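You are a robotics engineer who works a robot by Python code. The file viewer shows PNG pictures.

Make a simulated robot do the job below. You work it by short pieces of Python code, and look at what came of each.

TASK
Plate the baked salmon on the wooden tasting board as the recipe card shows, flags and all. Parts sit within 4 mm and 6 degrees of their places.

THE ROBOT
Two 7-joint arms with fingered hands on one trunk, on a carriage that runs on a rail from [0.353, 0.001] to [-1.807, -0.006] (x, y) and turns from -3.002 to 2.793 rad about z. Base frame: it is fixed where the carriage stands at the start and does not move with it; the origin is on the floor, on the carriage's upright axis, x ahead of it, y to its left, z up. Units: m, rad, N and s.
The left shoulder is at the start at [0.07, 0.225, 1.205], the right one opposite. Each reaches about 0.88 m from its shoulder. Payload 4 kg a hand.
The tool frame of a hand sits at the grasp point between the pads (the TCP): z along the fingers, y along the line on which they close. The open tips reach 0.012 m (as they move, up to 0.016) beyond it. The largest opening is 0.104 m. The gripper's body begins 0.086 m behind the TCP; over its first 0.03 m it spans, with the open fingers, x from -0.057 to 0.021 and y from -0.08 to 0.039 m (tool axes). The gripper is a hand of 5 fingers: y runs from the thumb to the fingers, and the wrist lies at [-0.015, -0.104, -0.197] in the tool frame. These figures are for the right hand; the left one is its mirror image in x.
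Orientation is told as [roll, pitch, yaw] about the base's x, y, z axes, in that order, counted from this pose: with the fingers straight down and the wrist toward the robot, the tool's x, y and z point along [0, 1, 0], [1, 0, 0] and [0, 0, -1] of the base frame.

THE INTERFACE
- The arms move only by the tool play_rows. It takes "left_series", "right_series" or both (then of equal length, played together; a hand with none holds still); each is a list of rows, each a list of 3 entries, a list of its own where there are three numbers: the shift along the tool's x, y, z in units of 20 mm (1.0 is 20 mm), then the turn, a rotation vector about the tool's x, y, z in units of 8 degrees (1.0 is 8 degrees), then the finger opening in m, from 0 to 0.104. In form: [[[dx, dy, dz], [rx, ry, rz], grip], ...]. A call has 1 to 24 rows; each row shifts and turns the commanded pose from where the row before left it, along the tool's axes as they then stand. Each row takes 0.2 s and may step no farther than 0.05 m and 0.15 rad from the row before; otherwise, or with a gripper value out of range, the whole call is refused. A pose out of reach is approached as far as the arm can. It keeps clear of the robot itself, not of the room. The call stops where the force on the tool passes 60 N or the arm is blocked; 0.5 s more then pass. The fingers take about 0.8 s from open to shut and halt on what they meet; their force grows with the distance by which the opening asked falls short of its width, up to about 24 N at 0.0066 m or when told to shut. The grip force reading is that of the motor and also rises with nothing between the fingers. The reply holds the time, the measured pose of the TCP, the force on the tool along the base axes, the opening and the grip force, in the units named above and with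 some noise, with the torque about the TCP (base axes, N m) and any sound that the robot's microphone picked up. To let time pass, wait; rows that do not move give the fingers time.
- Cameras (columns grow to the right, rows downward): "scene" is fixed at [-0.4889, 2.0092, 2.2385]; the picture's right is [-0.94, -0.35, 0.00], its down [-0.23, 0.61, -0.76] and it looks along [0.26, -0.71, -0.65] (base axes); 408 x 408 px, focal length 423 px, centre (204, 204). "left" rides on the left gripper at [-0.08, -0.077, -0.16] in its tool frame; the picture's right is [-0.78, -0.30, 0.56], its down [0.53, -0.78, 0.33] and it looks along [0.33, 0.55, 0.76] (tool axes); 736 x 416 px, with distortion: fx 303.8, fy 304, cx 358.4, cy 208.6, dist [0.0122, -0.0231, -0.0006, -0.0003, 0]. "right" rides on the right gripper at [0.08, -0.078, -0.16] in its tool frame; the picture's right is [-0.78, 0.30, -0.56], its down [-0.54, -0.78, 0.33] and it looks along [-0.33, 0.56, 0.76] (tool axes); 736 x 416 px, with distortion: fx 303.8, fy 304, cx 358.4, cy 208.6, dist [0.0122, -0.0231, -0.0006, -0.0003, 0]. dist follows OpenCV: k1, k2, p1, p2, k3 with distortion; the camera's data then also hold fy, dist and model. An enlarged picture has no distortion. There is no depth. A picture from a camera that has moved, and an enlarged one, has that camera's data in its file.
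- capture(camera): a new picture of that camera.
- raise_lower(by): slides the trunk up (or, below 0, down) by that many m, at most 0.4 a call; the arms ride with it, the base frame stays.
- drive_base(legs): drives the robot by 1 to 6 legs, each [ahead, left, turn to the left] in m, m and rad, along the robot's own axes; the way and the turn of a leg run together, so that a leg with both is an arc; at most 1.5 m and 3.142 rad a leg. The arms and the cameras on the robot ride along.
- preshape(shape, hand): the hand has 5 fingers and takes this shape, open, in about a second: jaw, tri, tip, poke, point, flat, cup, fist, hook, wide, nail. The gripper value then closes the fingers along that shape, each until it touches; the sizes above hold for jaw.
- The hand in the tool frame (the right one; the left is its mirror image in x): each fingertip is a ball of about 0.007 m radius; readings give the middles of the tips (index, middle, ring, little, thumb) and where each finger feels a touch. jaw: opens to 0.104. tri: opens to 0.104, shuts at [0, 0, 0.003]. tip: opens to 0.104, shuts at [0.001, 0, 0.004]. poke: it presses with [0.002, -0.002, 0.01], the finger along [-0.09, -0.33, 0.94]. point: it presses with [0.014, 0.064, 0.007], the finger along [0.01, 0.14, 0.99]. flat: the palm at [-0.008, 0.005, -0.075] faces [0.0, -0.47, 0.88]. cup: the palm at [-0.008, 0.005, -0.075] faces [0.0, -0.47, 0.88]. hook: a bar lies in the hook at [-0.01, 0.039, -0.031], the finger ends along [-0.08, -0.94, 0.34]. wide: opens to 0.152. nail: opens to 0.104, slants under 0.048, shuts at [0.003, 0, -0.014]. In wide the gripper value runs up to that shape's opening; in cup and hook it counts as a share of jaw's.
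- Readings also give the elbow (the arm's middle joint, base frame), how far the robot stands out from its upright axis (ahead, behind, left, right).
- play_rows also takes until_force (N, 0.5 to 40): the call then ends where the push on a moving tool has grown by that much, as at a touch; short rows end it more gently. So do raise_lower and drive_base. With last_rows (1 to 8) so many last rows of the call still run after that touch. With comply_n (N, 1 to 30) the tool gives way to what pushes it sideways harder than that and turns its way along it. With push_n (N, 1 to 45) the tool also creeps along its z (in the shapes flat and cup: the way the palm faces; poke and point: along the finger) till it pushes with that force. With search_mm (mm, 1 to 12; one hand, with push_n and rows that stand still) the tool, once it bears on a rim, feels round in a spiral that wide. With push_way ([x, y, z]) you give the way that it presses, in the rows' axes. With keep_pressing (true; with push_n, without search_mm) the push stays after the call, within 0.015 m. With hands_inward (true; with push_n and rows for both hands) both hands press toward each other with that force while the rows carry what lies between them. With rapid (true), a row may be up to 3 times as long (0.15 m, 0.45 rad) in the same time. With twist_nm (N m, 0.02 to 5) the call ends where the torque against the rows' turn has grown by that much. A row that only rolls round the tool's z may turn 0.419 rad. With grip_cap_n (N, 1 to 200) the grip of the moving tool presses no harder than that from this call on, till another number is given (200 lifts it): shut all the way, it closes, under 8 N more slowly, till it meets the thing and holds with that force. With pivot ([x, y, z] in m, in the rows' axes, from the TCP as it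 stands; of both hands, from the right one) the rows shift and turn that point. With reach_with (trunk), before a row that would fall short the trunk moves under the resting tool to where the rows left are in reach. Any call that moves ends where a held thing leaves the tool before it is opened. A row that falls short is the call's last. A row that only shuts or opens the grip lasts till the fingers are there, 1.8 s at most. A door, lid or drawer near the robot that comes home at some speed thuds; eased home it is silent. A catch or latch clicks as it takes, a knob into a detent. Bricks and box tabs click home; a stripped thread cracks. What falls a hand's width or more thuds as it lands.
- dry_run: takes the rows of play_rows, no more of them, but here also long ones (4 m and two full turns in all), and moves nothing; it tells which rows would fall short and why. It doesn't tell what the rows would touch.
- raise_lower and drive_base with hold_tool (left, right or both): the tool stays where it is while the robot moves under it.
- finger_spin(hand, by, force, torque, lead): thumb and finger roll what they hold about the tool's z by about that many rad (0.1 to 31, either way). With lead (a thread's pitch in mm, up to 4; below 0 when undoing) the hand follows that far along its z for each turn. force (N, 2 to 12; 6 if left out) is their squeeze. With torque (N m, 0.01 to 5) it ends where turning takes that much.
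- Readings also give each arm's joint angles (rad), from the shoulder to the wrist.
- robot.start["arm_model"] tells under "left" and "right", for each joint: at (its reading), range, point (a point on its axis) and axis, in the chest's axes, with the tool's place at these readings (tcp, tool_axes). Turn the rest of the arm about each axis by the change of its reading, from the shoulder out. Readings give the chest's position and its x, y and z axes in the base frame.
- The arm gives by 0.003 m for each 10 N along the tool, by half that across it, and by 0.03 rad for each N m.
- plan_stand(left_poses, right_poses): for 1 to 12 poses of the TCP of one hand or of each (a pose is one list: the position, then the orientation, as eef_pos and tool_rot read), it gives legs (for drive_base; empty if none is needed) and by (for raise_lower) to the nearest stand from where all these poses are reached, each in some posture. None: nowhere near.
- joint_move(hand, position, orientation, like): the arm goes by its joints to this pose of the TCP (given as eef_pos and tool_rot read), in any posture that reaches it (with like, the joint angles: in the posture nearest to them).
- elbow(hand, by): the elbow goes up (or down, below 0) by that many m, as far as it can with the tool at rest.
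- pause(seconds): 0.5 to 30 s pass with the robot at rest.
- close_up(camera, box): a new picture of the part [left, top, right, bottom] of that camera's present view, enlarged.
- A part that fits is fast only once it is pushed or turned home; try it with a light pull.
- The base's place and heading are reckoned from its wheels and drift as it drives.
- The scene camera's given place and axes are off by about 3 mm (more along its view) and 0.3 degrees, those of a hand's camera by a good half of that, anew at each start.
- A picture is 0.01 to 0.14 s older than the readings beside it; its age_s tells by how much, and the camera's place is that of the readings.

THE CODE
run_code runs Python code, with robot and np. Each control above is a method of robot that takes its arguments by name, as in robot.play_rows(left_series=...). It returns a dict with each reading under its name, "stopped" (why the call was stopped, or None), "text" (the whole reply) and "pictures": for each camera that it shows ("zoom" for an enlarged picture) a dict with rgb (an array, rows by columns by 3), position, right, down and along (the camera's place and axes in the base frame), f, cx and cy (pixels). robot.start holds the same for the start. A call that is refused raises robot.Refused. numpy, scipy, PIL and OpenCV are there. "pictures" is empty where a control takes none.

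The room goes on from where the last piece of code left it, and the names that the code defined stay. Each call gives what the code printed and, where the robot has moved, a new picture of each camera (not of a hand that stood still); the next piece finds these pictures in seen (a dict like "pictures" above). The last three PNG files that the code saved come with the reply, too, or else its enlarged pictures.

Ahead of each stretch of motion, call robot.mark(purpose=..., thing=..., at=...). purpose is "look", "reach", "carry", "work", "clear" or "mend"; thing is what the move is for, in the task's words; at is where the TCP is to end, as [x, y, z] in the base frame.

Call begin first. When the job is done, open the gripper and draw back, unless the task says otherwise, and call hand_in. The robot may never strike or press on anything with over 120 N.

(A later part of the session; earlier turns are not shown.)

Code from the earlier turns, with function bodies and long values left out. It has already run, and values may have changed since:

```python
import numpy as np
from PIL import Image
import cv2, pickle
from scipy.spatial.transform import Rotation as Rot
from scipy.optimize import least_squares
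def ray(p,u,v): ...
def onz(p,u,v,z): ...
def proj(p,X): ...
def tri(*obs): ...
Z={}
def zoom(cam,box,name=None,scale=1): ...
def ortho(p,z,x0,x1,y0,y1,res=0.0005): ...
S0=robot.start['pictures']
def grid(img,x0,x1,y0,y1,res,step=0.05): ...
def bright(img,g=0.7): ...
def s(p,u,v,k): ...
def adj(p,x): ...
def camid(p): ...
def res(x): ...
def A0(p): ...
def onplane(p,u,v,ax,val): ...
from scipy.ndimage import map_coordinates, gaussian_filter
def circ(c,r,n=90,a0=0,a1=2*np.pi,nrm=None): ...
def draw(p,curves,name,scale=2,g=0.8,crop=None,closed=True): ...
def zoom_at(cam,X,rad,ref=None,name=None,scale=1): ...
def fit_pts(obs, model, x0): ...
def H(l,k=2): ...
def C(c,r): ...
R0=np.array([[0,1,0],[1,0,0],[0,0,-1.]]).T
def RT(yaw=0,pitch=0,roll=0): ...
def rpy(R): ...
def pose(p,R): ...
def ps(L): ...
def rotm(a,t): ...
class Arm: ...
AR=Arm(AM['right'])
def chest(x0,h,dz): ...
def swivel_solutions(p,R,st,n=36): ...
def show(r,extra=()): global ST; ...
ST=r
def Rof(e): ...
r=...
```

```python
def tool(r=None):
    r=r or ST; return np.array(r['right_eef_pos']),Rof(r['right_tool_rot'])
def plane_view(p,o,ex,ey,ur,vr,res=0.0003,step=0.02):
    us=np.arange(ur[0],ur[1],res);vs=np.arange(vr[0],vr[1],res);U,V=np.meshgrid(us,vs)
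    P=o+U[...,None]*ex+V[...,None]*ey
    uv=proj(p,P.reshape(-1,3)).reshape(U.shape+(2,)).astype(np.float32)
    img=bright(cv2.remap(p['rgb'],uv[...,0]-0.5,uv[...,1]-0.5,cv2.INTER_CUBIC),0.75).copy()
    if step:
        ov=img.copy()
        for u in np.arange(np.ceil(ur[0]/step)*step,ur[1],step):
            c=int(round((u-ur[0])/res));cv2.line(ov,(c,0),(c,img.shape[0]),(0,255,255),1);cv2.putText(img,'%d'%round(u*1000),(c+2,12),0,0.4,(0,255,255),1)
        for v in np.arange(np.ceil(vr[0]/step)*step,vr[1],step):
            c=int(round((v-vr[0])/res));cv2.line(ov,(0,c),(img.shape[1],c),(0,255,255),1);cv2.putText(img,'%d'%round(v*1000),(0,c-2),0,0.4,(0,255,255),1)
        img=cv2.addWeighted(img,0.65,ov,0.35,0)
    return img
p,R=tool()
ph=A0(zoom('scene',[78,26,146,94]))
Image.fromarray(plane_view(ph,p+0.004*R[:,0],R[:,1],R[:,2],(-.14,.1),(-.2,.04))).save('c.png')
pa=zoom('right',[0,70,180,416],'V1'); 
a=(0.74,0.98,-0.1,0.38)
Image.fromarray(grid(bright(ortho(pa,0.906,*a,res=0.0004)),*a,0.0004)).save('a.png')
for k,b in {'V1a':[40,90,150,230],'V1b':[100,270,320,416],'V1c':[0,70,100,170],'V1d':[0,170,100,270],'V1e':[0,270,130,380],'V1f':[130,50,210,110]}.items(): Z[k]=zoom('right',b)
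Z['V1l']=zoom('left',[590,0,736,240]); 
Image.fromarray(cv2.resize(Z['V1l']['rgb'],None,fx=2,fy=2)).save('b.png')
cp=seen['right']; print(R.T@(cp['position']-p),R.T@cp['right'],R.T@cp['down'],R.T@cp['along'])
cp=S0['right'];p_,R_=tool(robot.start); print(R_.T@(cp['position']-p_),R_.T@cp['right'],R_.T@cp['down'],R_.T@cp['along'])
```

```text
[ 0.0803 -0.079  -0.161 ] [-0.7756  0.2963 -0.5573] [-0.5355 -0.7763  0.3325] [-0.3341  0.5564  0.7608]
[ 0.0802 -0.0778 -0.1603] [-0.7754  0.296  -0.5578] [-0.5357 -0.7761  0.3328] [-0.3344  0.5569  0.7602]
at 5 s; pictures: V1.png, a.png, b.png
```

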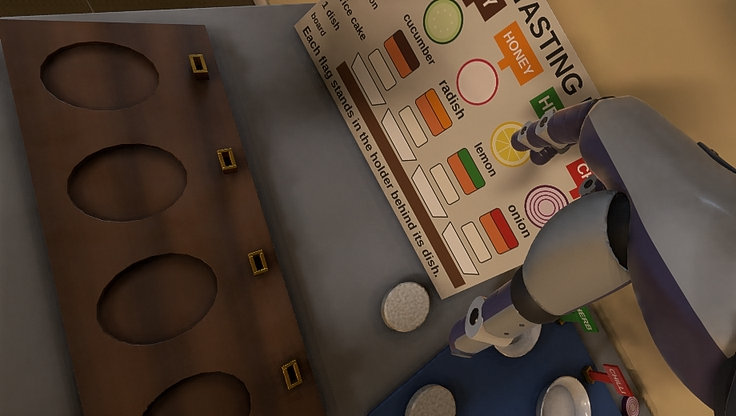

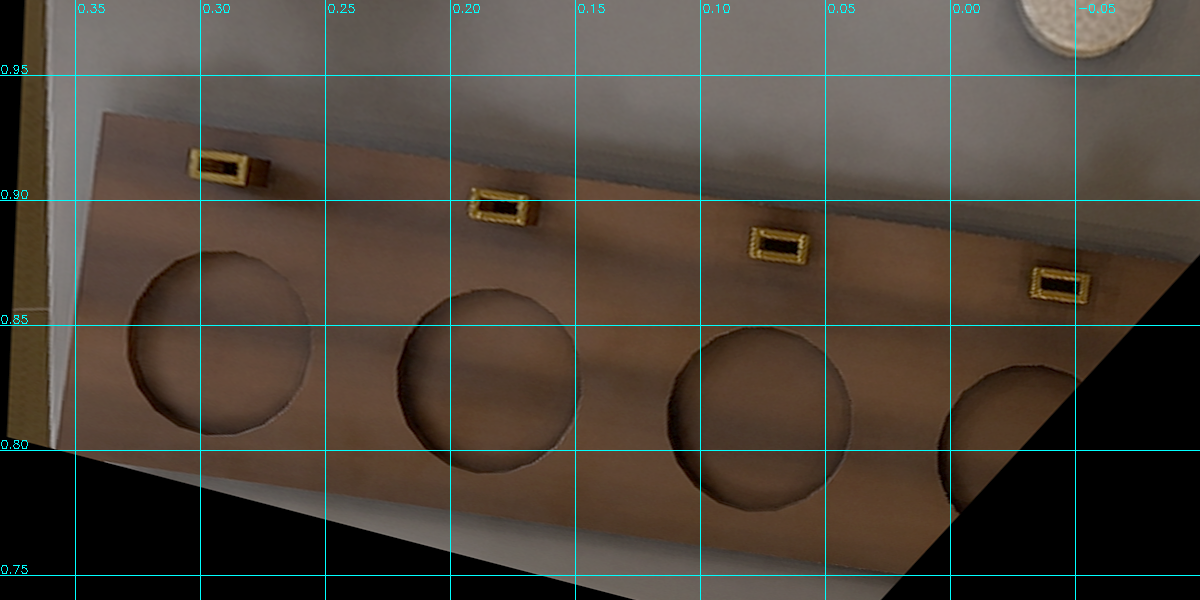

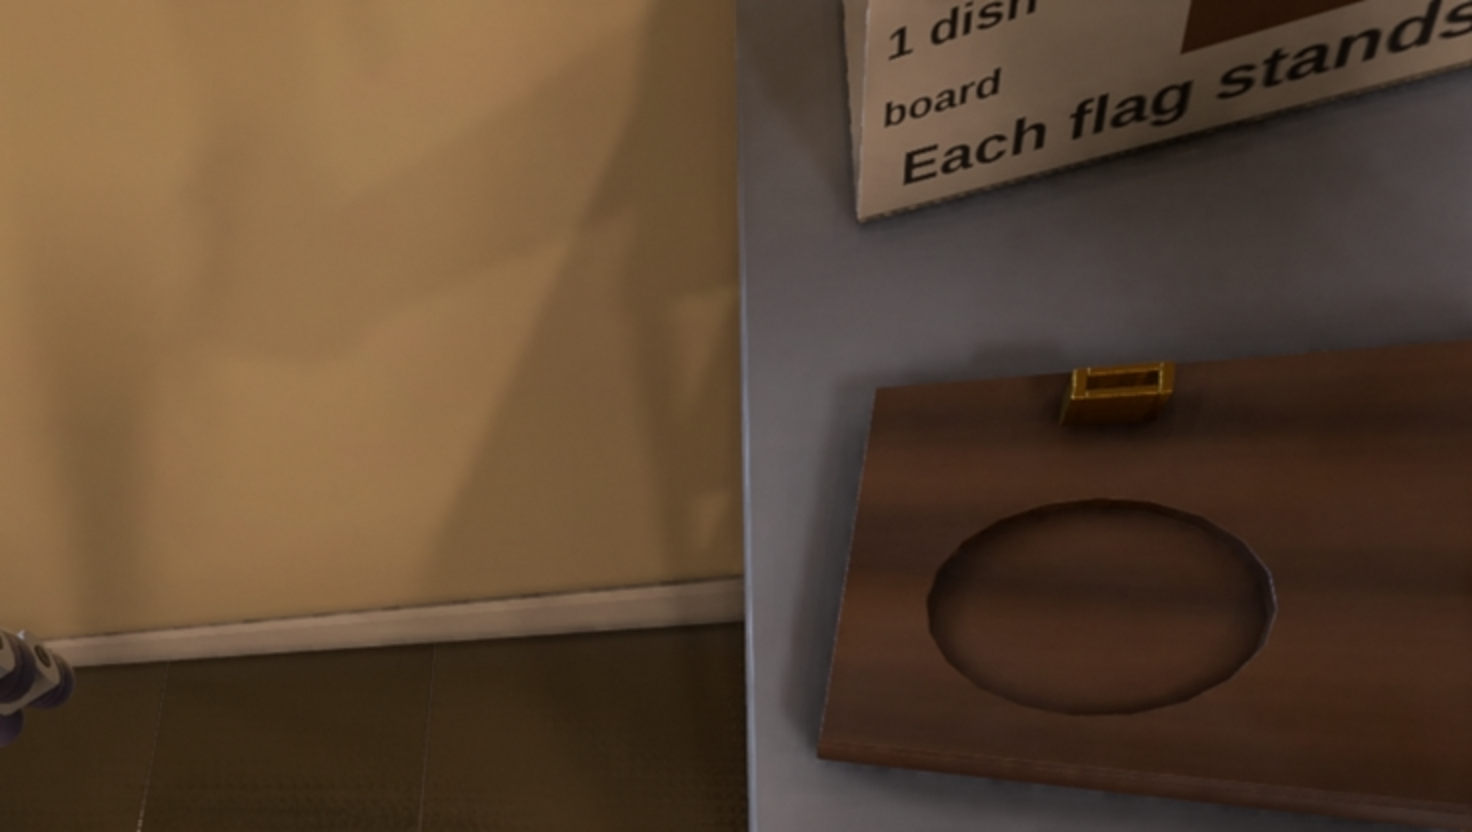

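View /workdir/runs/start0/c.png

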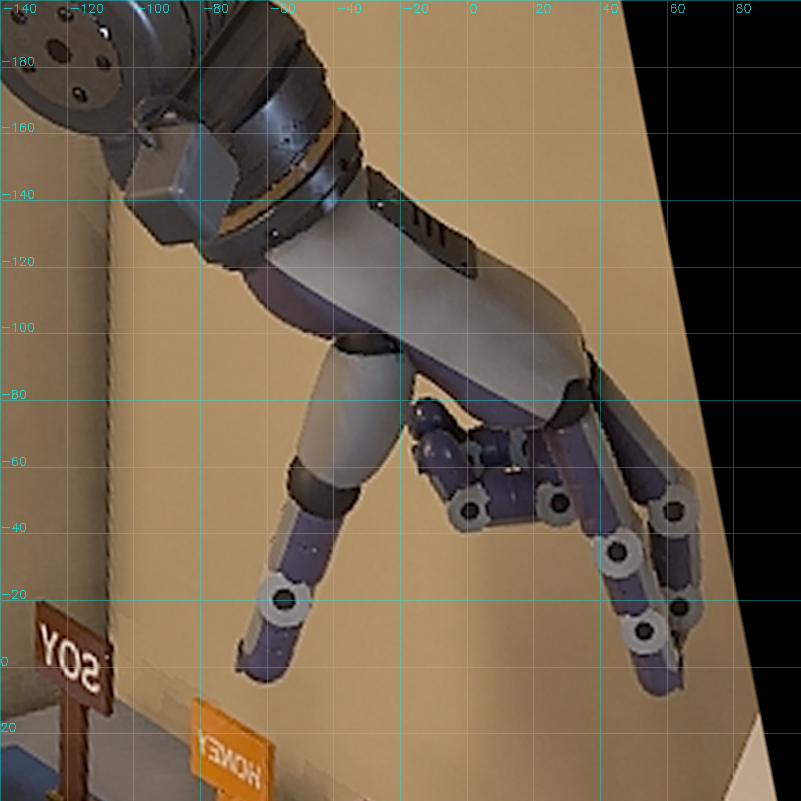

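```python
MOUNT=[]
def add_mount(r,cp):
    p,R=tool(r); Rc=np.c_[cp['right'],cp['down'],cp['along']]
    MOUNT.append((R.T@(cp['position']-p),R.T@Rc))
add_mount(robot.start,S0['right']); add_mount(ST,seen['right'])
def mount():
    return np.mean([m[0] for m in MOUNT],0),Rot.from_matrix([m[1] for m in MOUNT]).mean().as_matrix()
def tool_cam(cp):
    t,Rm=mount(); Rc=Rot.from_matrix(np.c_[cp['right'],cp['down'],cp['along']]).as_matrix(); R=Rc@Rm.T
    return cp['position']-R@t,R
def seg(a,b,r0,r1,n=4): return [list(np.array(a)+(np.array(b)-np.array(a))*t)+[r0+(r1-r0)*t] for t in np.linspace(0,1,n)]
def hand_spheres(w):
    h=w/2+.007; c=(0.104-w)
    S=seg((.007,h,.003),(.007,.045-c*.27,-.035),.0075,.009,6)+seg((.007,.045-c*.27,-.035),(.008,.028,-.078),.009,.011)
    S+=seg((-.009,h,.004),(-.012,.061-c*.27,-.034),.0075,.009,6)+seg((-.012,.061-c*.27,-.034),(-.013,.03,-.078),.009,.011)
    S+=seg((0,-h,.002),(0,-.043+c*.12,-.053),.008,.011,7)+seg((0,-.043+c*.12,-.053),(0,-.03,-.09),.012,.016)
    S+=seg((-.032,.03,-.032),(-.027,0,-.032),.009,.009)+seg((-.049,.02,-.042),(-.042,0,-.042),.009,.009)+seg((-.049,.02,-.042),(-.047,.022,-.08),.009,.01)
    S+=[[x,y,z,.02] for x in(.002,-.018,-.038) for y,z in((.018,-.088),(-.015,-.105),(-.045,-.12))]
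    S+=[[-.015,-.065,-.145,.038],[-.015,-.104,-.197,.06],[.085,-.085,-.17,.025]]
    return np.array(S)
def sd_box(P,c,h,R=None):
    q=P-np.array(c); q=q if R is None else q@R
    d=np.abs(q)-np.array(h); return np.linalg.norm(np.maximum(d,0),axis=1)+np.minimum(d.max(1),0)
def sd_cyl(P,c,r,z0,z1):
    d=np.c_[np.hypot(P[:,0]-c[0],P[:,1]-c[1])-r,np.abs(P[:,2]-(z0+z1)/2)-(z1-z0)/2]; return np.linalg.norm(np.maximum(d,0),axis=1)+np.minimum(d.max(1),0)
def Rz(a): return Rot.from_euler('z',a,degrees=True).as_matrix()
ENV={'table':('box',(.98,-.12,.8),(.28,.49,.085)),'back':('box',(1.77,0,1),(.5,2,1)),'side':('box',(.7,-1.125,1),(.6,.5,1)),'shelf':('box',(1.15,-.11,1.405),(.125,.51,.02)),
'card':('box',(1.109,.131,1.015),(.003,.211,.152),Rot.from_euler('y',30.3,degrees=True).as_matrix()),'cardstand':('box',(1.17,.131,.95),(.03,.205,.07)),
'board':('box',(.835,.129,.895),(.069,.223,.011),Rz(-8)),'mat':('box',(1.05,-.35,.888),(.15,.223,.003))}
for n,(x,y) in dict(herb=(1.172,-.205),chilli=(1.172,-.303),honey=(1.17,-.402),soy=(1.167,-.50)).items():
    ENV['flag_'+n]=('box',(x,y,.9575),(.003,.023,.0135)); ENV['stem_'+n]=('box',(x,y,.92),(.003,.007,.03)); ENV['mh_'+n]=('box',(x,y,.898),(.0065,.012,.007))
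for n,c in dict(D1=(1.10,-.155),D2=(1.101,-.298),D3=(1.10,-.40),D4=(1.107,-.537)).items(): ENV[n]=('cyl',c,.0455,.891,.915)
for n,c in dict(RA=(.98,-.053),RB=(.957,-.168),RC=(1.001,-.297),RD=(.993,-.483)).items(): ENV[n]=('cyl',c,.028,.885,.909)
WELL=np.array([[.8432,.2925],[.8278,.184],[.8123,.0763],[.797,-.032]])
for i,c in enumerate(WELL): ENV['h%d'%(i+1)]=('box',(c[0]+.0685,c[1]-.0097,.913),(.0065,.012,.007),Rz(-8))
def clear(p,R,w,skip=(),extra=None):
    S=hand_spheres(w)
    if extra is not None: S=np.r_[S,extra]
    P=p+S[:,:3]@R.T; out={}
    for k,e in ENV.items():
        if k in skip: continue
        d=(sd_box(P,*e[1:]) if e[0]=='box' else sd_cyl(P,*e[1:]))-S[:,3]; out[k]=d.min()
    return out
def path(wps,start,vmax=0.04,wmax=0.125,blend=0.04,acc=0.016,vend=0.006):
    # wps: (p,R,grip); corners are rounded, speed eased in and out
    W=[start]+[(np.array(p,float),R,g) for p,R,g in wps]
    from scipy.spatial.transform import Slerp
    L=[max(np.linalg.norm(b[0]-a[0]),Rot.from_matrix(a[1].T@b[1]).magnitude()*vmax/wmax,1e-5) for a,b in zip(W[:-1],W[1:])]
    s=np.r_[0,np.cumsum(L)]; sl=Slerp(s,Rot.from_matrix([w[1] for w in W])); PP=np.array([w[0] for w in W]); G=np.array([w[2] for w in W])
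    T=s[-1]
    for n in range(1,200):
        k=np.arange(n); v=np.minimum(np.minimum(acc*(k+.6),vend+acc*.8*(n-1-k)),vmax)
        if v.sum()>=T: break
    u=np.cumsum(v*T/v.sum()); u[-1]=T; out=[]
    for x in u:
        b=min(blend,x*.6,(T-x)*.6); xs=np.clip(np.linspace(x-b,x+b,11),0,T)
        out.append((np.array([np.interp(xs,s,PP[:,j]).mean() for j in range(3)]),sl(xs).mean().as_matrix(),float(np.interp(x,s,G))))
    return out
def rows_of(P,start):
    p,R=start[0],start[1]; rows=[]
    for q,Q,g in P:
        rows.append([(R.T@(q-p)/0.02).tolist(),(Rot.from_matrix(R.T@Q).as_rotvec()/np.radians(8)).tolist(),float(g)]); p,R=q,Q
    return rows
def check(P,skip=(),extra=None,lim=0.02):
    m={}
    for i,(p,R,g) in enumerate(P):
        for k,d in clear(p,R,g,skip,extra).items():
            if d<m.get(k,(9,0))[0]: m[k]=(d,i)
    print(len(P),'rows; near:',{k:(round(d*1000),i) for k,(d,i) in m.items() if d<lim})
CAM=seen['right']; GRIP=0.104
def here():
    p,R=tool_cam(CAM); return (p,R,GRIP)
def dry(P):
    t=robot.dry_run(right_series=rows_of(P,here())[:24])['text']; print(t.split('\nright fingertips')[0])
def run(P,**kw):
    global CAM,GRIP
    rows=rows_of(P,here())
    for i in range(0,len(rows),24):
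        r=robot.play_rows(right_series=rows[i:i+24],**kw)
        if r['stopped']: break
    GRIP=P[-1][2]; after(r); p,R=tool_cam(CAM)
    print('   err mm',((p-P[-1][0])*1000).round(1),'deg',np.degrees(Rot.from_matrix(R@P[-1][1].T).as_rotvec()).round(2)); return r
def after(r):
    global CAM
    show(r); CAM=robot.capture(camera='right')['pictures']['right']; add_mount(r,CAM)
P=path([([1.05,-.16,1.08],RT(40),.104),([1.098,-.157,1.0],RT(40),.104),([1.098,-.157,.955],RT(40),.104)],here()); check(P); dry(P)
print({k:round(v*1000) for k,v in clear(np.array([1.1,-.155,.912]),RT(40),.104).items() if v<.03})
```

```text
12 rows; near: {}
every row is in reach
{'table': 15, 'mat': 10, 'flag_herb': 13, 'stem_herb': 20, 'D1': 3}
at 5 s; pictures: scene
```

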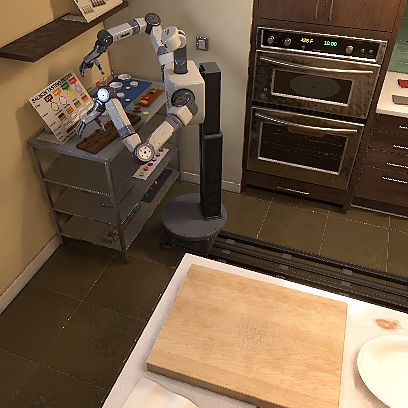

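```python
P=path([([1.05,-.16,1.08],RT(45),.104),([1.098,-.157,1.0],RT(45),.104),([1.098,-.157,.955],RT(45),.104)],here()); check(P)
print({k:round(v*1000) for k,v in clear(np.array([1.1,-.155,.912]),RT(45),.104).items() if v<.04})
r=run(P)
```

```text
12 rows; near: {}
{'table': 15, 'cardstand': 27, 'mat': 11, 'flag_herb': 12, 'stem_herb': 22, 'D1': 3}
t 7.9 stop None pos [1.0971, -0.1568, 0.9541] rpy [ 0.  -0.1 45.1] F [-0.5, -0.5, 0.1] w 0.1021 gf 0.1 elbow [0.7522, -0.3919, 1.1098]
    right joints allow a turn about the tool's z of: [3.491, -1.571]
   err mm [-0.3 -0.5 -1.3] deg [-0.02 -0.03  0.11]
at 8 s; pictures: scene, right
```

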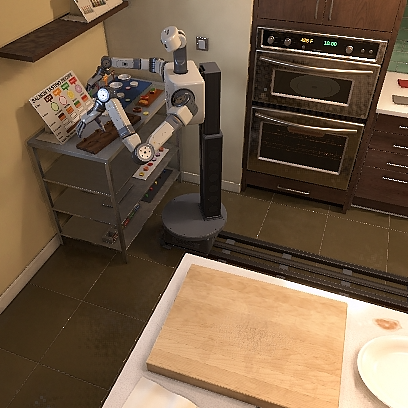

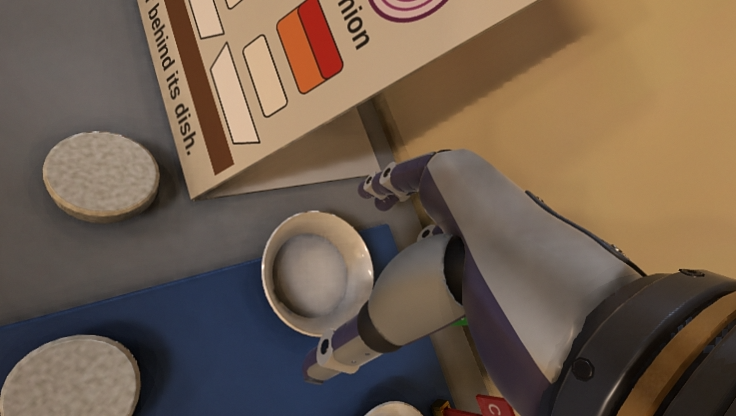

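```python
MC=np.zeros(6)   # mount correction of the right camera, in the camera's own axes
def cor(p,x=None):
    x=MC if x is None else x
    Rc=Rot.from_matrix(np.c_[p['right'],p['down'],p['along']]).as_matrix(); q=dict(p)
    q['position']=p['position']+Rc@x[:3]; Rn=Rc@Rot.from_rotvec(x[3:]).as_matrix()
    q['right'],q['down'],q['along']=Rn.T; return q
def edges(p,Cv,rng=8,pol=0,sig=1.0,thr=2.0,occl=None,fn=None):
    # Cv: closed or open polyline (N,3); normal points to the right of travel in 3D sense -> we orient it away from the curve's centroid
    img=p['rgb'].astype(float); img=fn(img) if fn else img
    if img.ndim==2: img=img[...,None]
    img=np.stack([gaussian_filter(img[...,c],sig) for c in range(img.shape[2])],-1)
    uv=proj(p,Cv); t=np.gradient(uv,axis=0); n=np.c_[t[:,1],-t[:,0]]; n/=np.linalg.norm(n,axis=1)[:,None]+1e-12
    if ((uv-uv.mean(0))*n).sum()<0: n=-n
    s=np.arange(-rng,rng+.01,.25); Q=uv[:,None]+n[:,None]*s[None,:,None]
    Hh,Ww=img.shape[:2]; ok=((Q[...,0]>2)&(Q[...,0]<Ww-2)&(Q[...,1]>2)&(Q[...,1]<Hh-2)).all(1)
    prof=np.stack([map_coordinates(img[...,c],[Q[...,1]-.5,Q[...,0]-.5],order=1) for c in range(img.shape[2])],-1)
    g=np.gradient(prof,.25,axis=1)
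    sc=np.linalg.norm(g,axis=2)/np.sqrt(g.shape[2]) if pol==0 else -pol*g.mean(2)   # pol=+1: inside brighter
    j=np.argmax(sc*(1-.3*(s/rng)**2),1); st=sc[np.arange(len(j)),j]
    ok&=(st>thr)&(j>0)&(j<len(s)-1)
    if occl is not None: ok&=~occl(Cv)
    return np.where(ok)[0],Q[np.arange(len(j)),j][ok],n[ok]
def occluder(p,w,grow=0.002):
    tp,R=tool_cam(p); S=hand_spheres(w)[:-1]; Pc=tp+S[:,:3]@R.T-p['position']
    def f(Cv):
        d=Cv-p['position']; L=np.linalg.norm(d,axis=1); d=d/L[:,None]; t=d@Pc.T
        dist=np.sqrt(np.maximum((Pc**2).sum(1)[None]-t**2,0))
        return ((dist<S[:,3][None]+grow)&(t<L[:,None]+0.004)&(t>0)).any(1)
    return f
def efit(pics,model,x0,pols,rngs=(14,7,4,3),w=None,name=None,fn=None,thr=2.0,prior=None,masks=None):
    pics=pics if isinstance(pics,list) else [pics]
    x=np.array(x0,float)
    for rng in rngs:
        Cs=model(x); ob=[]
        for p in pics:
            oc=occluder(p['raw'] if 'raw' in p else p,w) if w is not None else None
            for i,Cv in enumerate(Cs):
                ob.append((p,i)+edges(p,Cv,rng,pols[i],occl=oc,fn=fn,thr=thr))
        def res(y):
            Cs=model(y); r=[((proj(p,Cs[i][k])-q)*n).sum(1) for p,i,k,q,n in ob if len(k)]
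            if prior is not None: r.append((y-np.array(x0))/np.array(prior))
            return np.concatenate(r)
        s_=least_squares(res,x,x_scale=0.001,loss='cauchy',f_scale=max(0.7,rng/5)); x=s_.x
    print('fit',x,'inl',int((np.abs(s_.fun)<1.2).sum()),'/',len(s_.fun),'of',sum(len(c) for c in Cs)*len(pics),'med px %.2f'%np.median(np.abs(s_.fun)))
    if name: Image.fromarray(np.concatenate([draw(p,model(x),None,scale=1.5) for p in pics],0)).save(name+'.png')
    global LASTOB; LASTOB=ob
    return x
def zr(X,rad,key=None):
    p=zoom_at('right',X,rad,ref=CAM)
    if key: Z[key]=p
    return p
p=zr([1.1,-.155,.91],.052,'D1h')
x=efit(p,lambda x:[circ(x[:3],.046)],[1.1,-.155,.9145],[1],w=.104,name='a',rngs=(25,14,7,4,3))
p=zr([.98,-.053,.90],.035,'RAh')
x=efit(p,lambda x:[circ(x[:3],.0257)],[.98,-.053,.902],[0],w=.104,name='b',rngs=(25,14,7,4,3))
```

```text
fit [ 1.1007 -0.1543  0.9133] inl 72 / 73 of 90 med px 0.20
fit [ 0.9886 -0.0575  0.9033] inl 51 / 81 of 90 med px 0.78
at 8 s; pictures: a.png, b.png
```

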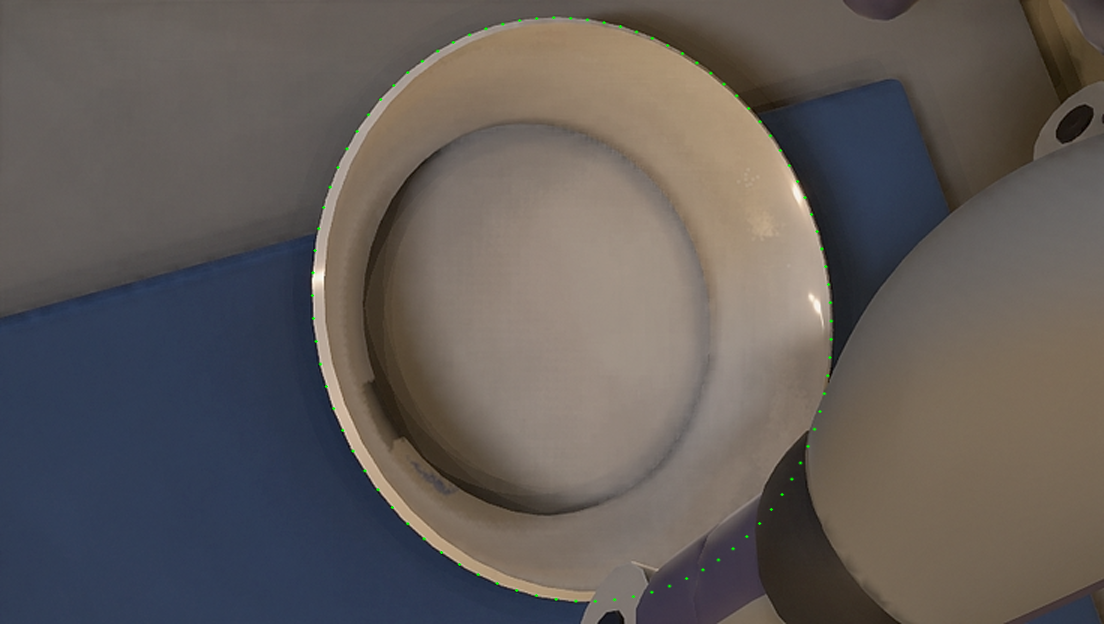

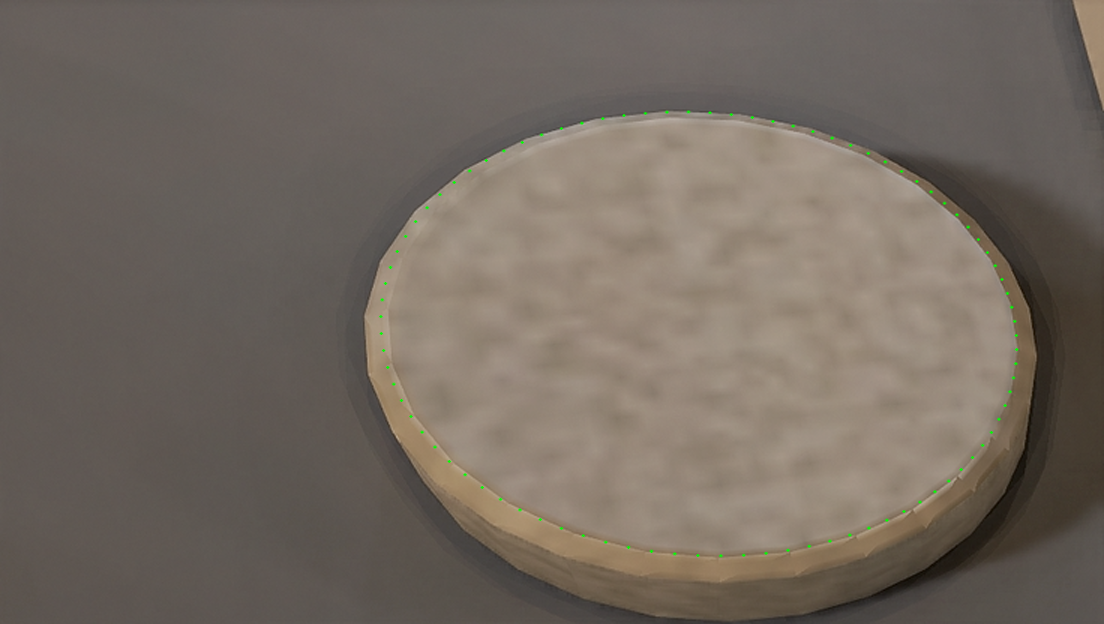

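```python
def grip(g,n=1,**kw):
    global GRIP
    r=robot.play_rows(right_series=[[[0,0,0],[0,0,0],float(g)]]*n,**kw); GRIP=g; show(r,('right_fingertips',))
    global CAM
    CAM=robot.capture(camera='right')['pictures']['right']; add_mount(r,CAM); return r
P=path([([1.1007,-.1543,.94],RT(45),.104),([1.1007,-.1543,.912],RT(45),.104)],here(),vmax=.015,acc=.008,vend=.004); check(P)
r=run(P)
r=grip(0,grip_cap_n=9)
p=zr([1.1,-.155,.91],.06,'D1g')
x=efit(p,lambda x:[circ(x[:3],.046,nrm=[x[3],x[4],1])],[1.1,-.155,.9133,0,0],[1],w=.092,name='a',rngs=(25,14,7,4,3))
tp,R=tool_cam(CAM); print('in tool',R.T@(x[:3]-tp))
```

```text
5 rows; near: {'table': (16, 4), 'mat': (11, 4), 'flag_herb': (12, 2), 'D1': (2, 4)}
t 9.3 stop None pos [1.0985, -0.1548, 0.9147] rpy [ 0.   0.1 45.1] F [-1.1, 0.2, -0.1] w 0.1021 gf 0.0 elbow [0.7533, -0.3828, 1.0897]
    right joints allow a turn about the tool's z of: [3.491, -1.571]
   err mm [-1.4  1.8  2.1] deg [-0.04  0.1   0.15]
t 10.5 stop None pos [1.0985, -0.1549, 0.9147] rpy [ 0.   0.1 45.1] F [-0.3, 0.7, 0.5] w 0.0822 gf 9.0 elbow [0.7519, -0.3857, 1.0913]
    right_mean force: [0.16, 0.14, -0.12]
    right_fingertips: [[0.0082, 0.0499, 0.003], [-0.0091, 0.049, 0.0038], [-0.0243, -0.0072, -0.0556], [-0.0362, -0.0076, -0.0629], [-0.0001, -0.0499, 0.0031]]
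    right_touch: [[0.0069, 0.0457, 0.0], [-0.0089, 0.0443, 0.0005], -, -, [-0.0001, -0.0455, 0.001]]
    right joints allow a turn about the tool's z of: [3.491, -1.571]
fit [ 1.101  -0.1522  0.9137  0.      0.    ] inl 47 / 48 of 90 med px 0.36
in tool [-0.0007  0.0019  0.0005]
at 10 s; pictures: scene, right, a.png
```

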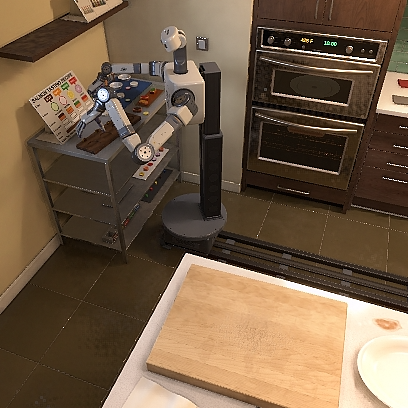

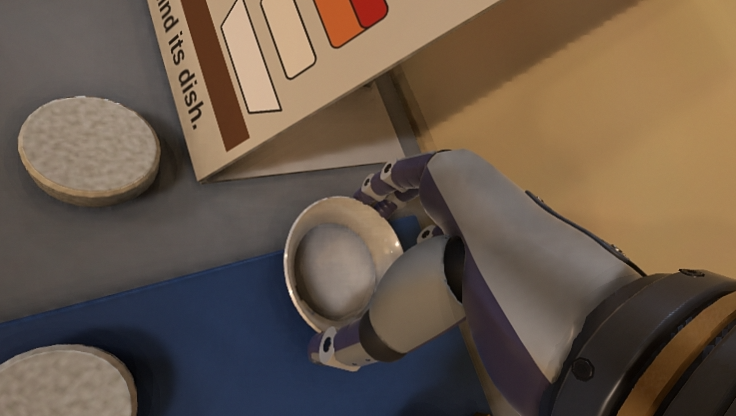

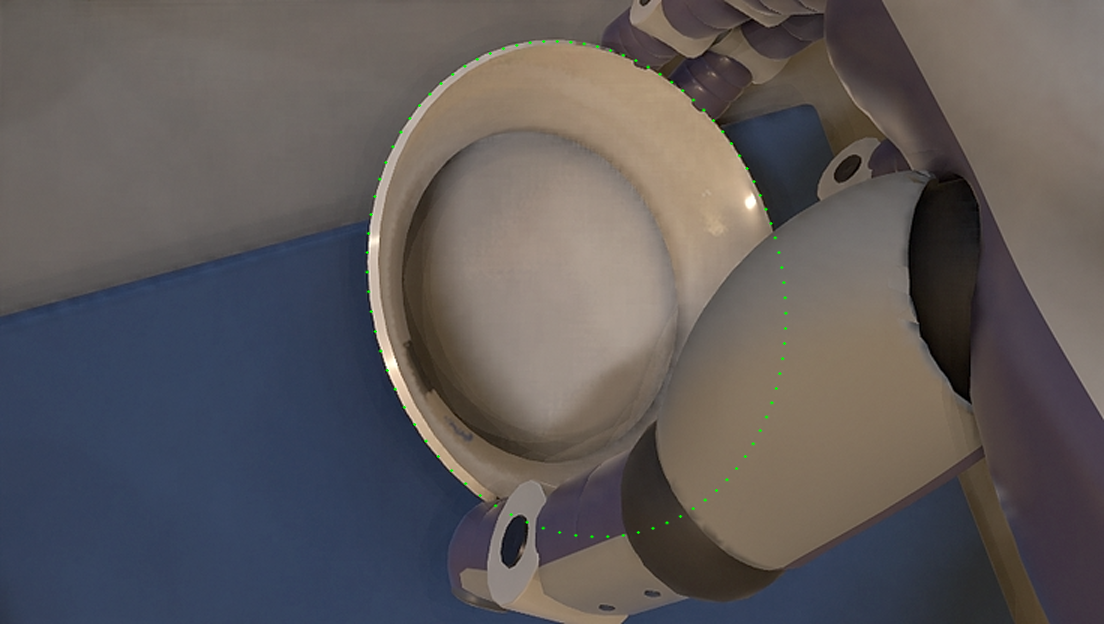

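```python
for t,Rm in MOUNT: print((t*1000).round(2),np.degrees(Rot.from_matrix(mount()[1].T@Rm).as_rotvec()).round(3))
def circ(c,r,n=90,a0=0,a1=2*np.pi,nrm=None):
    t=np.linspace(a0,a1,n,endpoint=False)
    P=np.stack([r*np.cos(t),r*np.sin(t),0*t],-1)
    if nrm is not None: P=Rot.from_rotvec([-nrm[1]/nrm[2],nrm[0]/nrm[2],0]).apply(P)
    return P+np.asarray(c)
x=efit(Z['D1g'],lambda x:[circ(x[:3],.046,nrm=[x[3],x[4],1])],[1.1,-.155,.9133,0,0],[1],w=.092,rngs=(25,14,7,4,3))
x=efit(Z['D1h'],lambda x:[circ(x[:3],.046,nrm=[x[3],x[4],1])],[1.1,-.155,.9133,0,0],[1],w=.104,rngs=(25,14,7,4,3))
p=zr([.9886,-.0575,.90],.035,'RAg')
def cylsil(c,r,z0,z1,p,n=90):
    # outline of an upright cylinder as seen from picture p
    t=np.linspace(0,2*np.pi,n,endpoint=False); d=np.stack([np.cos(t),np.sin(t)],-1); P=np.array(c[:2])+r*d
    near=((p['position'][:2]-P)*d).sum(1)>0
    return np.c_[P,np.where(near,z0,z1)]
for k in('RAh','RAg'):
    p=Z[k]; x=efit(p,lambda x:[cylsil(x,.0278,x[2]+.001,x[2]+.0145,p)],[.9886,-.0575,.885],[0],name='a' if k=='RAh' else 'b')
print(ST['right_joint angles'],ST['chest position'],ST['chest axes'])
c=np.array(ST['chest position']);Rc=np.array(ST['chest axes']).T; f=AR.fk(ST['right_joint angles']); print(c+Rc@f[0])
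```

```text
[  80.2  -77.8 -160.3] [0.062 0.04  0.   ]
[  80.29  -78.97 -160.98] [0.037 0.002 0.004]
[  79.05  -78.19 -160.08] [-0.057  0.046 -0.014]
[  81.02  -75.26 -159.82] [-0.011 -0.045  0.002]
[  81.09  -75.19 -159.72] [-0.03  -0.043  0.008]
fit [ 1.1    -0.1525  0.9155  0.0186 -0.0011] inl 48 / 49 of 90 med px 0.19
fit [ 1.1007 -0.1543  0.9132  0.0003 -0.0002] inl 72 / 75 of 90 med px 0.21
fit [ 0.9888 -0.0565  0.8835] inl 86 / 86 of 90 med px 0.26
fit [ 0.9882 -0.0544  0.8842] inl 90 / 90 of 90 med px 0.25
[0.222, 1.211, -0.108, 1.468, 1.386, -1.033, -0.297] [0.3522, 0.001, 1.2046] [[0.8305, 0.5571, -0.0001], [-0.5571, 0.8305, 0.0001], [0.0001, 0.0, 1.0]]
[ 1.0985 -0.1541  0.9129]
at 10 s; pictures: a.png, b.png
```

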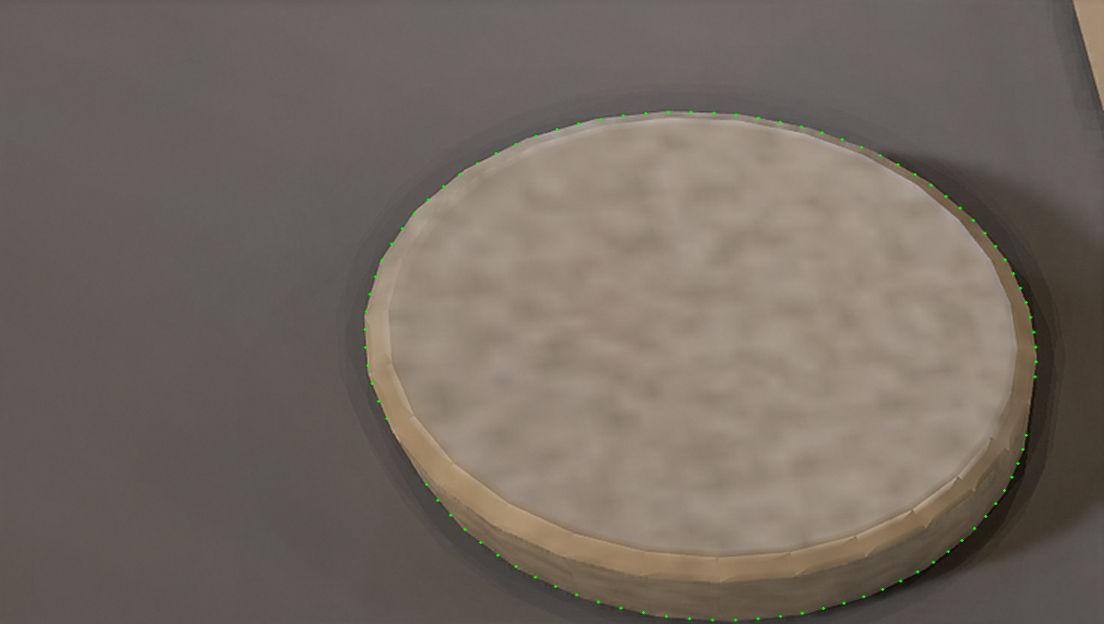

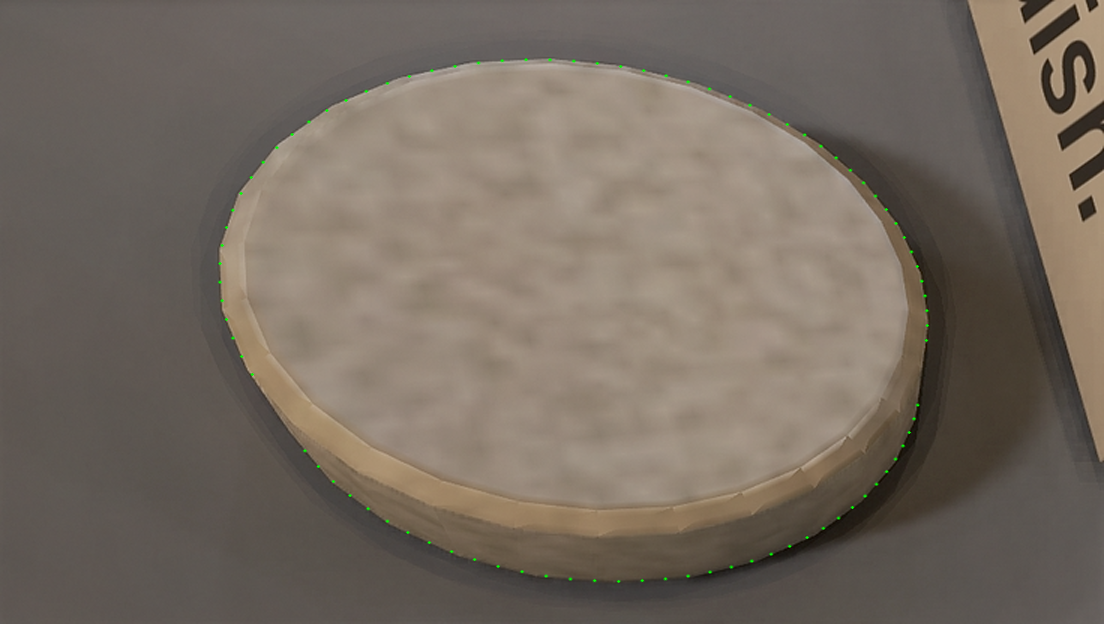

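```python
del MOUNT[-1]
def grip(g,n=1,**kw):
    global GRIP,CAM
    r=robot.play_rows(right_series=[[[0,0,0],[0,0,0],float(g)]]*n,**kw); GRIP=g; show(r,('right_fingertips',))
    CAM=robot.capture(camera='right')['pictures']['right']; return r
def rect(c,hx,hy,yaw,n=10,inset=0.12):
    t=np.linspace(-1+inset,1-inset,n); o=np.ones(n); Rr=Rz(yaw)
    return [np.asarray(c)+np.c_[a,b,0*o]@Rr.T for a,b in((hx*o,hy*t),(-hx*t,hy*o),(-hx*o,-hy*t),(hx*t,-hy*o))]
def rectc(c,hx,hy,yaw,n=8):
    return np.concatenate(rect(c,hx,hy,yaw,n,0.2))
def wellc(b,i): return np.array(b[:3])+Rz(np.degrees(b[3]))@[0,(1.5-i)*0.11,0]
def holdc(b,i,off,h): return wellc(b,i)+Rz(np.degrees(b[3]))@[off,0,h]
def bm(x):
    b=x[:4]; out=[circ(wellc(b,i),x[4],60) for i in range(4)]
    for i in range(4): out.append(rectc(holdc(b,i,x[5],x[6]),x[7],x[8],np.degrees(b[3])))
    return out
pics=[Z[k] for k in('V1a','V1b','V1c','V1d','V1e')]
x0=[.82,.131,.9035,np.radians(-8.1),.037,.070,.014,.0065,.012]
x=efit(pics,bm,x0,[0]*4+[1]*4,rngs=(10,6,4,3),thr=1.0,name='a')
Image.fromarray(np.concatenate([draw(p,bm(x),None,scale=1.5,g=.6) for p in pics[:2]],0)).save('a.png')
Image.fromarray(np.concatenate([draw(p,bm(x),None,scale=1.2,g=.6) for p in pics[2:]],0)).save('b.png')
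print(np.degrees(x[3]),[wellc(x,i) for i in range(4)]); BX=x
```

```text
fit [ 0.8197  0.1314  0.9024 -0.1401  0.0373  0.0701  0.0163  0.0057  0.0108] inl 488 / 494 of 1840 med px 0.25
-8.024434616117237 [array([0.8427, 0.2948, 0.9024]), array([0.8274, 0.1859, 0.9024]), array([0.812 , 0.0769, 0.9024]), array([ 0.7966, -0.032 ,  0.9024])]
at 10 s; pictures: a.png, b.png
```

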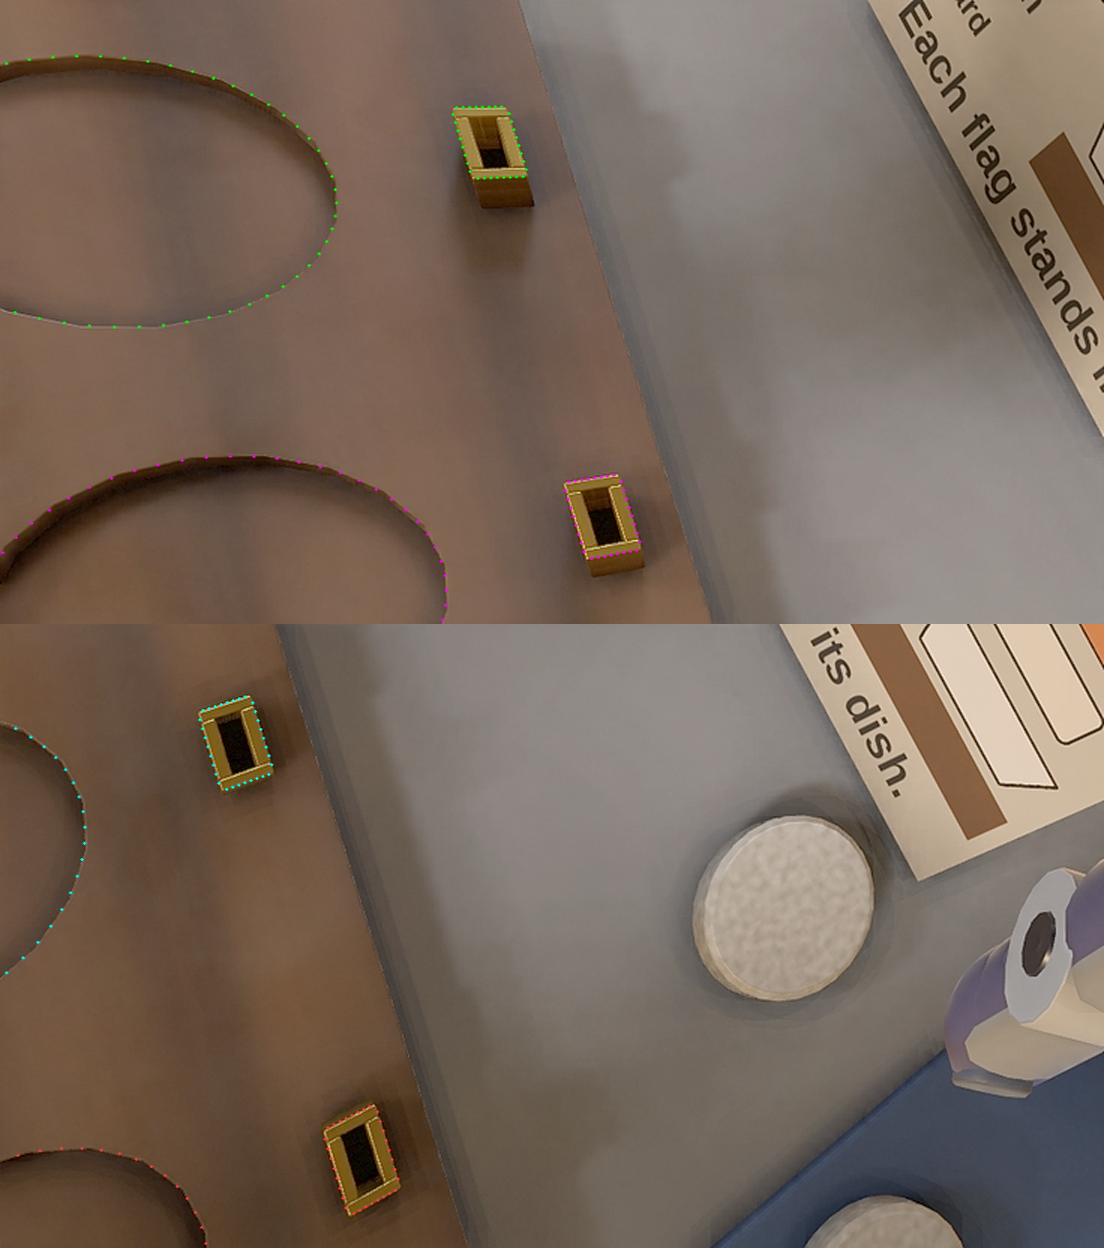

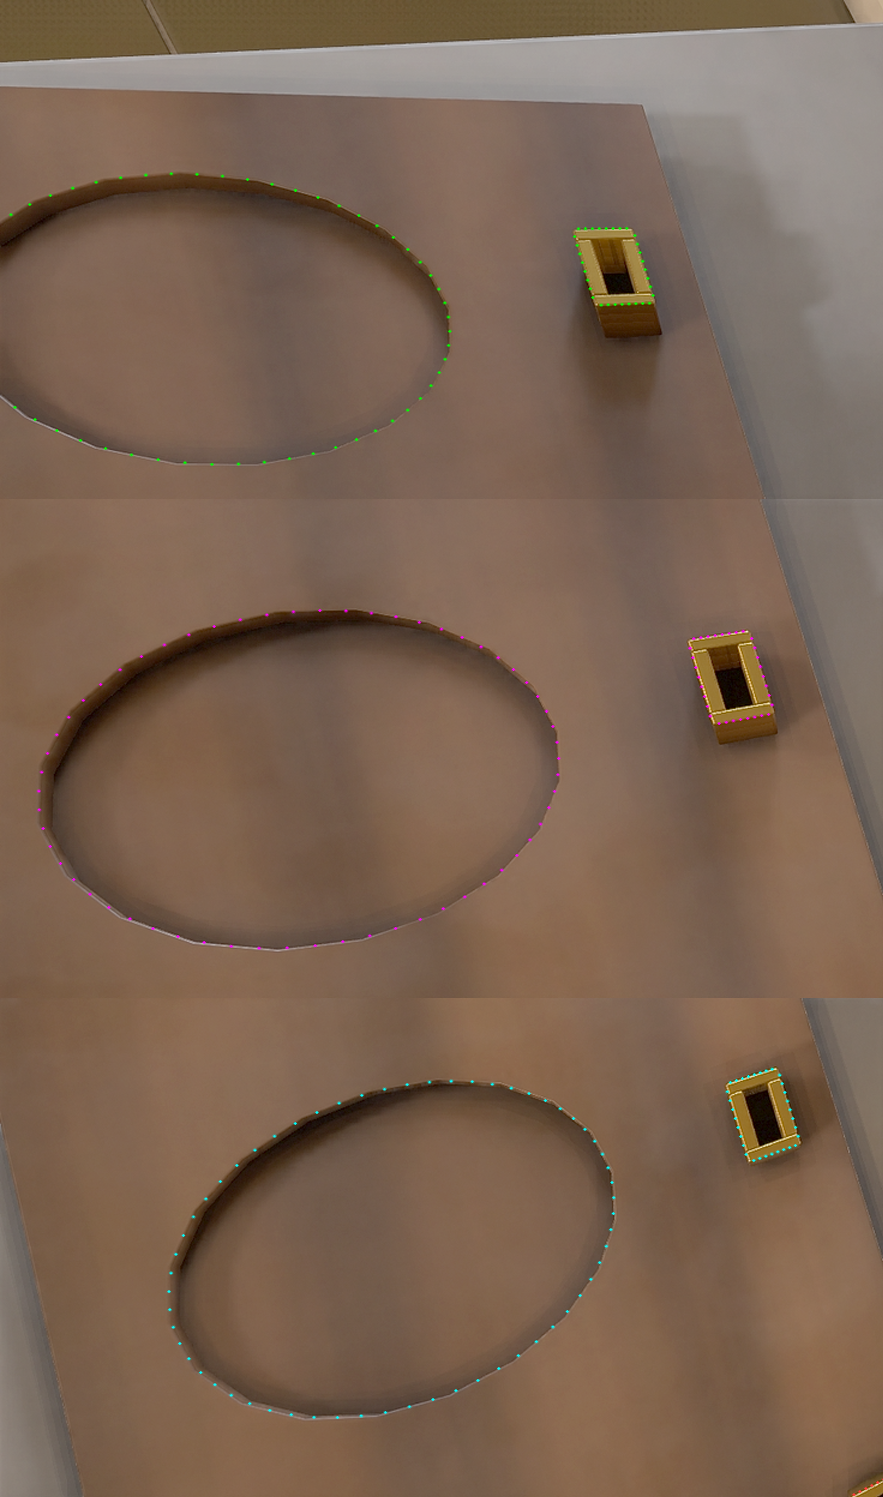

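```python
BY=-8.02
WELL=np.array([wellc(BX,i) for i in range(4)])
for i in range(4): ENV['h%d'%(i+1)]=('box',holdc(BX,i,.07,.009),(.0057,.0108,.009),Rz(BY))
ENV['RA']=('cyl',(.9885,-.056),.028,.885,.903)
dishS=np.array([[.04*np.cos(t),.04*np.sin(t),.002,.006] for t in np.arange(0,6.28,.4)]+[[.029*np.cos(t),.029*np.sin(t),.018,.006] for t in np.arange(0,6.28,.4)])
def go(wps,skip=(),extra=None,wd=None,**kw):
    P=path(wps,here(),**kw); check([(p,R,g if wd is None else wd) for p,R,g in P],skip,extra); return P
del ENV['D1']
robot.mark(purpose='carry',thing='dish',at=[*WELL[0][:2],0.923])
p0=here()[0]
P=go([(p0+[0,0,.035],RT(45),0),([.99,-.13,.99],RT(45),0),([.90,.05,.995],RT(45),0),([*WELL[0][:2],.985],RT(45),0),([*WELL[0][:2],.95],RT(45),0)],extra=dishS,wd=.09,vmax=.035,acc=.012); dry(P)
```

```text
22 rows; near: {'table': (12, 0), 'card': (13, 3), 'board': (20, 21), 'mat': (6, 0), 'flag_herb': (14, 0)}
every row is in reach
at 10 s; pictures: scene
```

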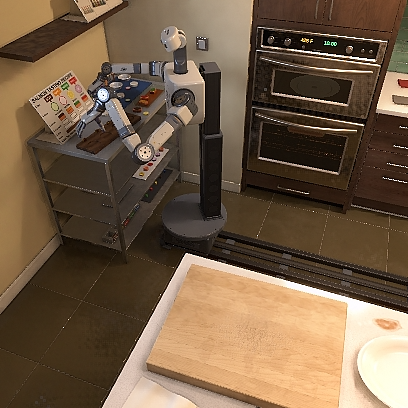

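```python
r=robot.raise_lower(by=0.10); after(r)
P=go([([.99,-.155,1.01],RT(45),0),([.89,.05,1.0],RT(45),0),([*WELL[0][:2],.985],RT(45),0),([*WELL[0][:2],.95],RT(45),0)],extra=dishS,wd=.09,vmax=.035,acc=.012); dry(P)
if not r['stopped'] and r['right_gripper_width']>.075:
    r=run(P)
```

```text
t 12.3 stop None pos [1.1008, -0.1541, 1.0133] rpy [ 0.   0.1 45.1] F [0.3, 0.2, -0.9] w 0.0806 gf 8.8 elbow [0.752, -0.3833, 1.1943]
    right_touch: [[0.0069, 0.0448, 0.0007], [-0.0088, 0.0435, 0.0009], -, -, [0.0002, -0.0457, -0.0003]]
21 rows; near: {'board': (20, 20)}
every row is in reach
t 17.0 stop None pos [0.8421, 0.296, 0.9474] rpy [ 0.2  0.  45. ] F [1.3, -0.2, -0.5] w 0.0819 gf 8.7 elbow [0.747, -0.0926, 1.0422]
    right_touch: [[0.0064, 0.0441, 0.0005], [-0.0078, 0.044, 0.0018], -, -, [-0.0004, -0.045, 0.0006]]
    right joints allow a turn about the tool's z of: [1.222, -3.316]
   err mm [ 0.6  0.5 -1.8] deg [0.14 0.16 0.04]
at 17 s; pictures: scene, right, left
```

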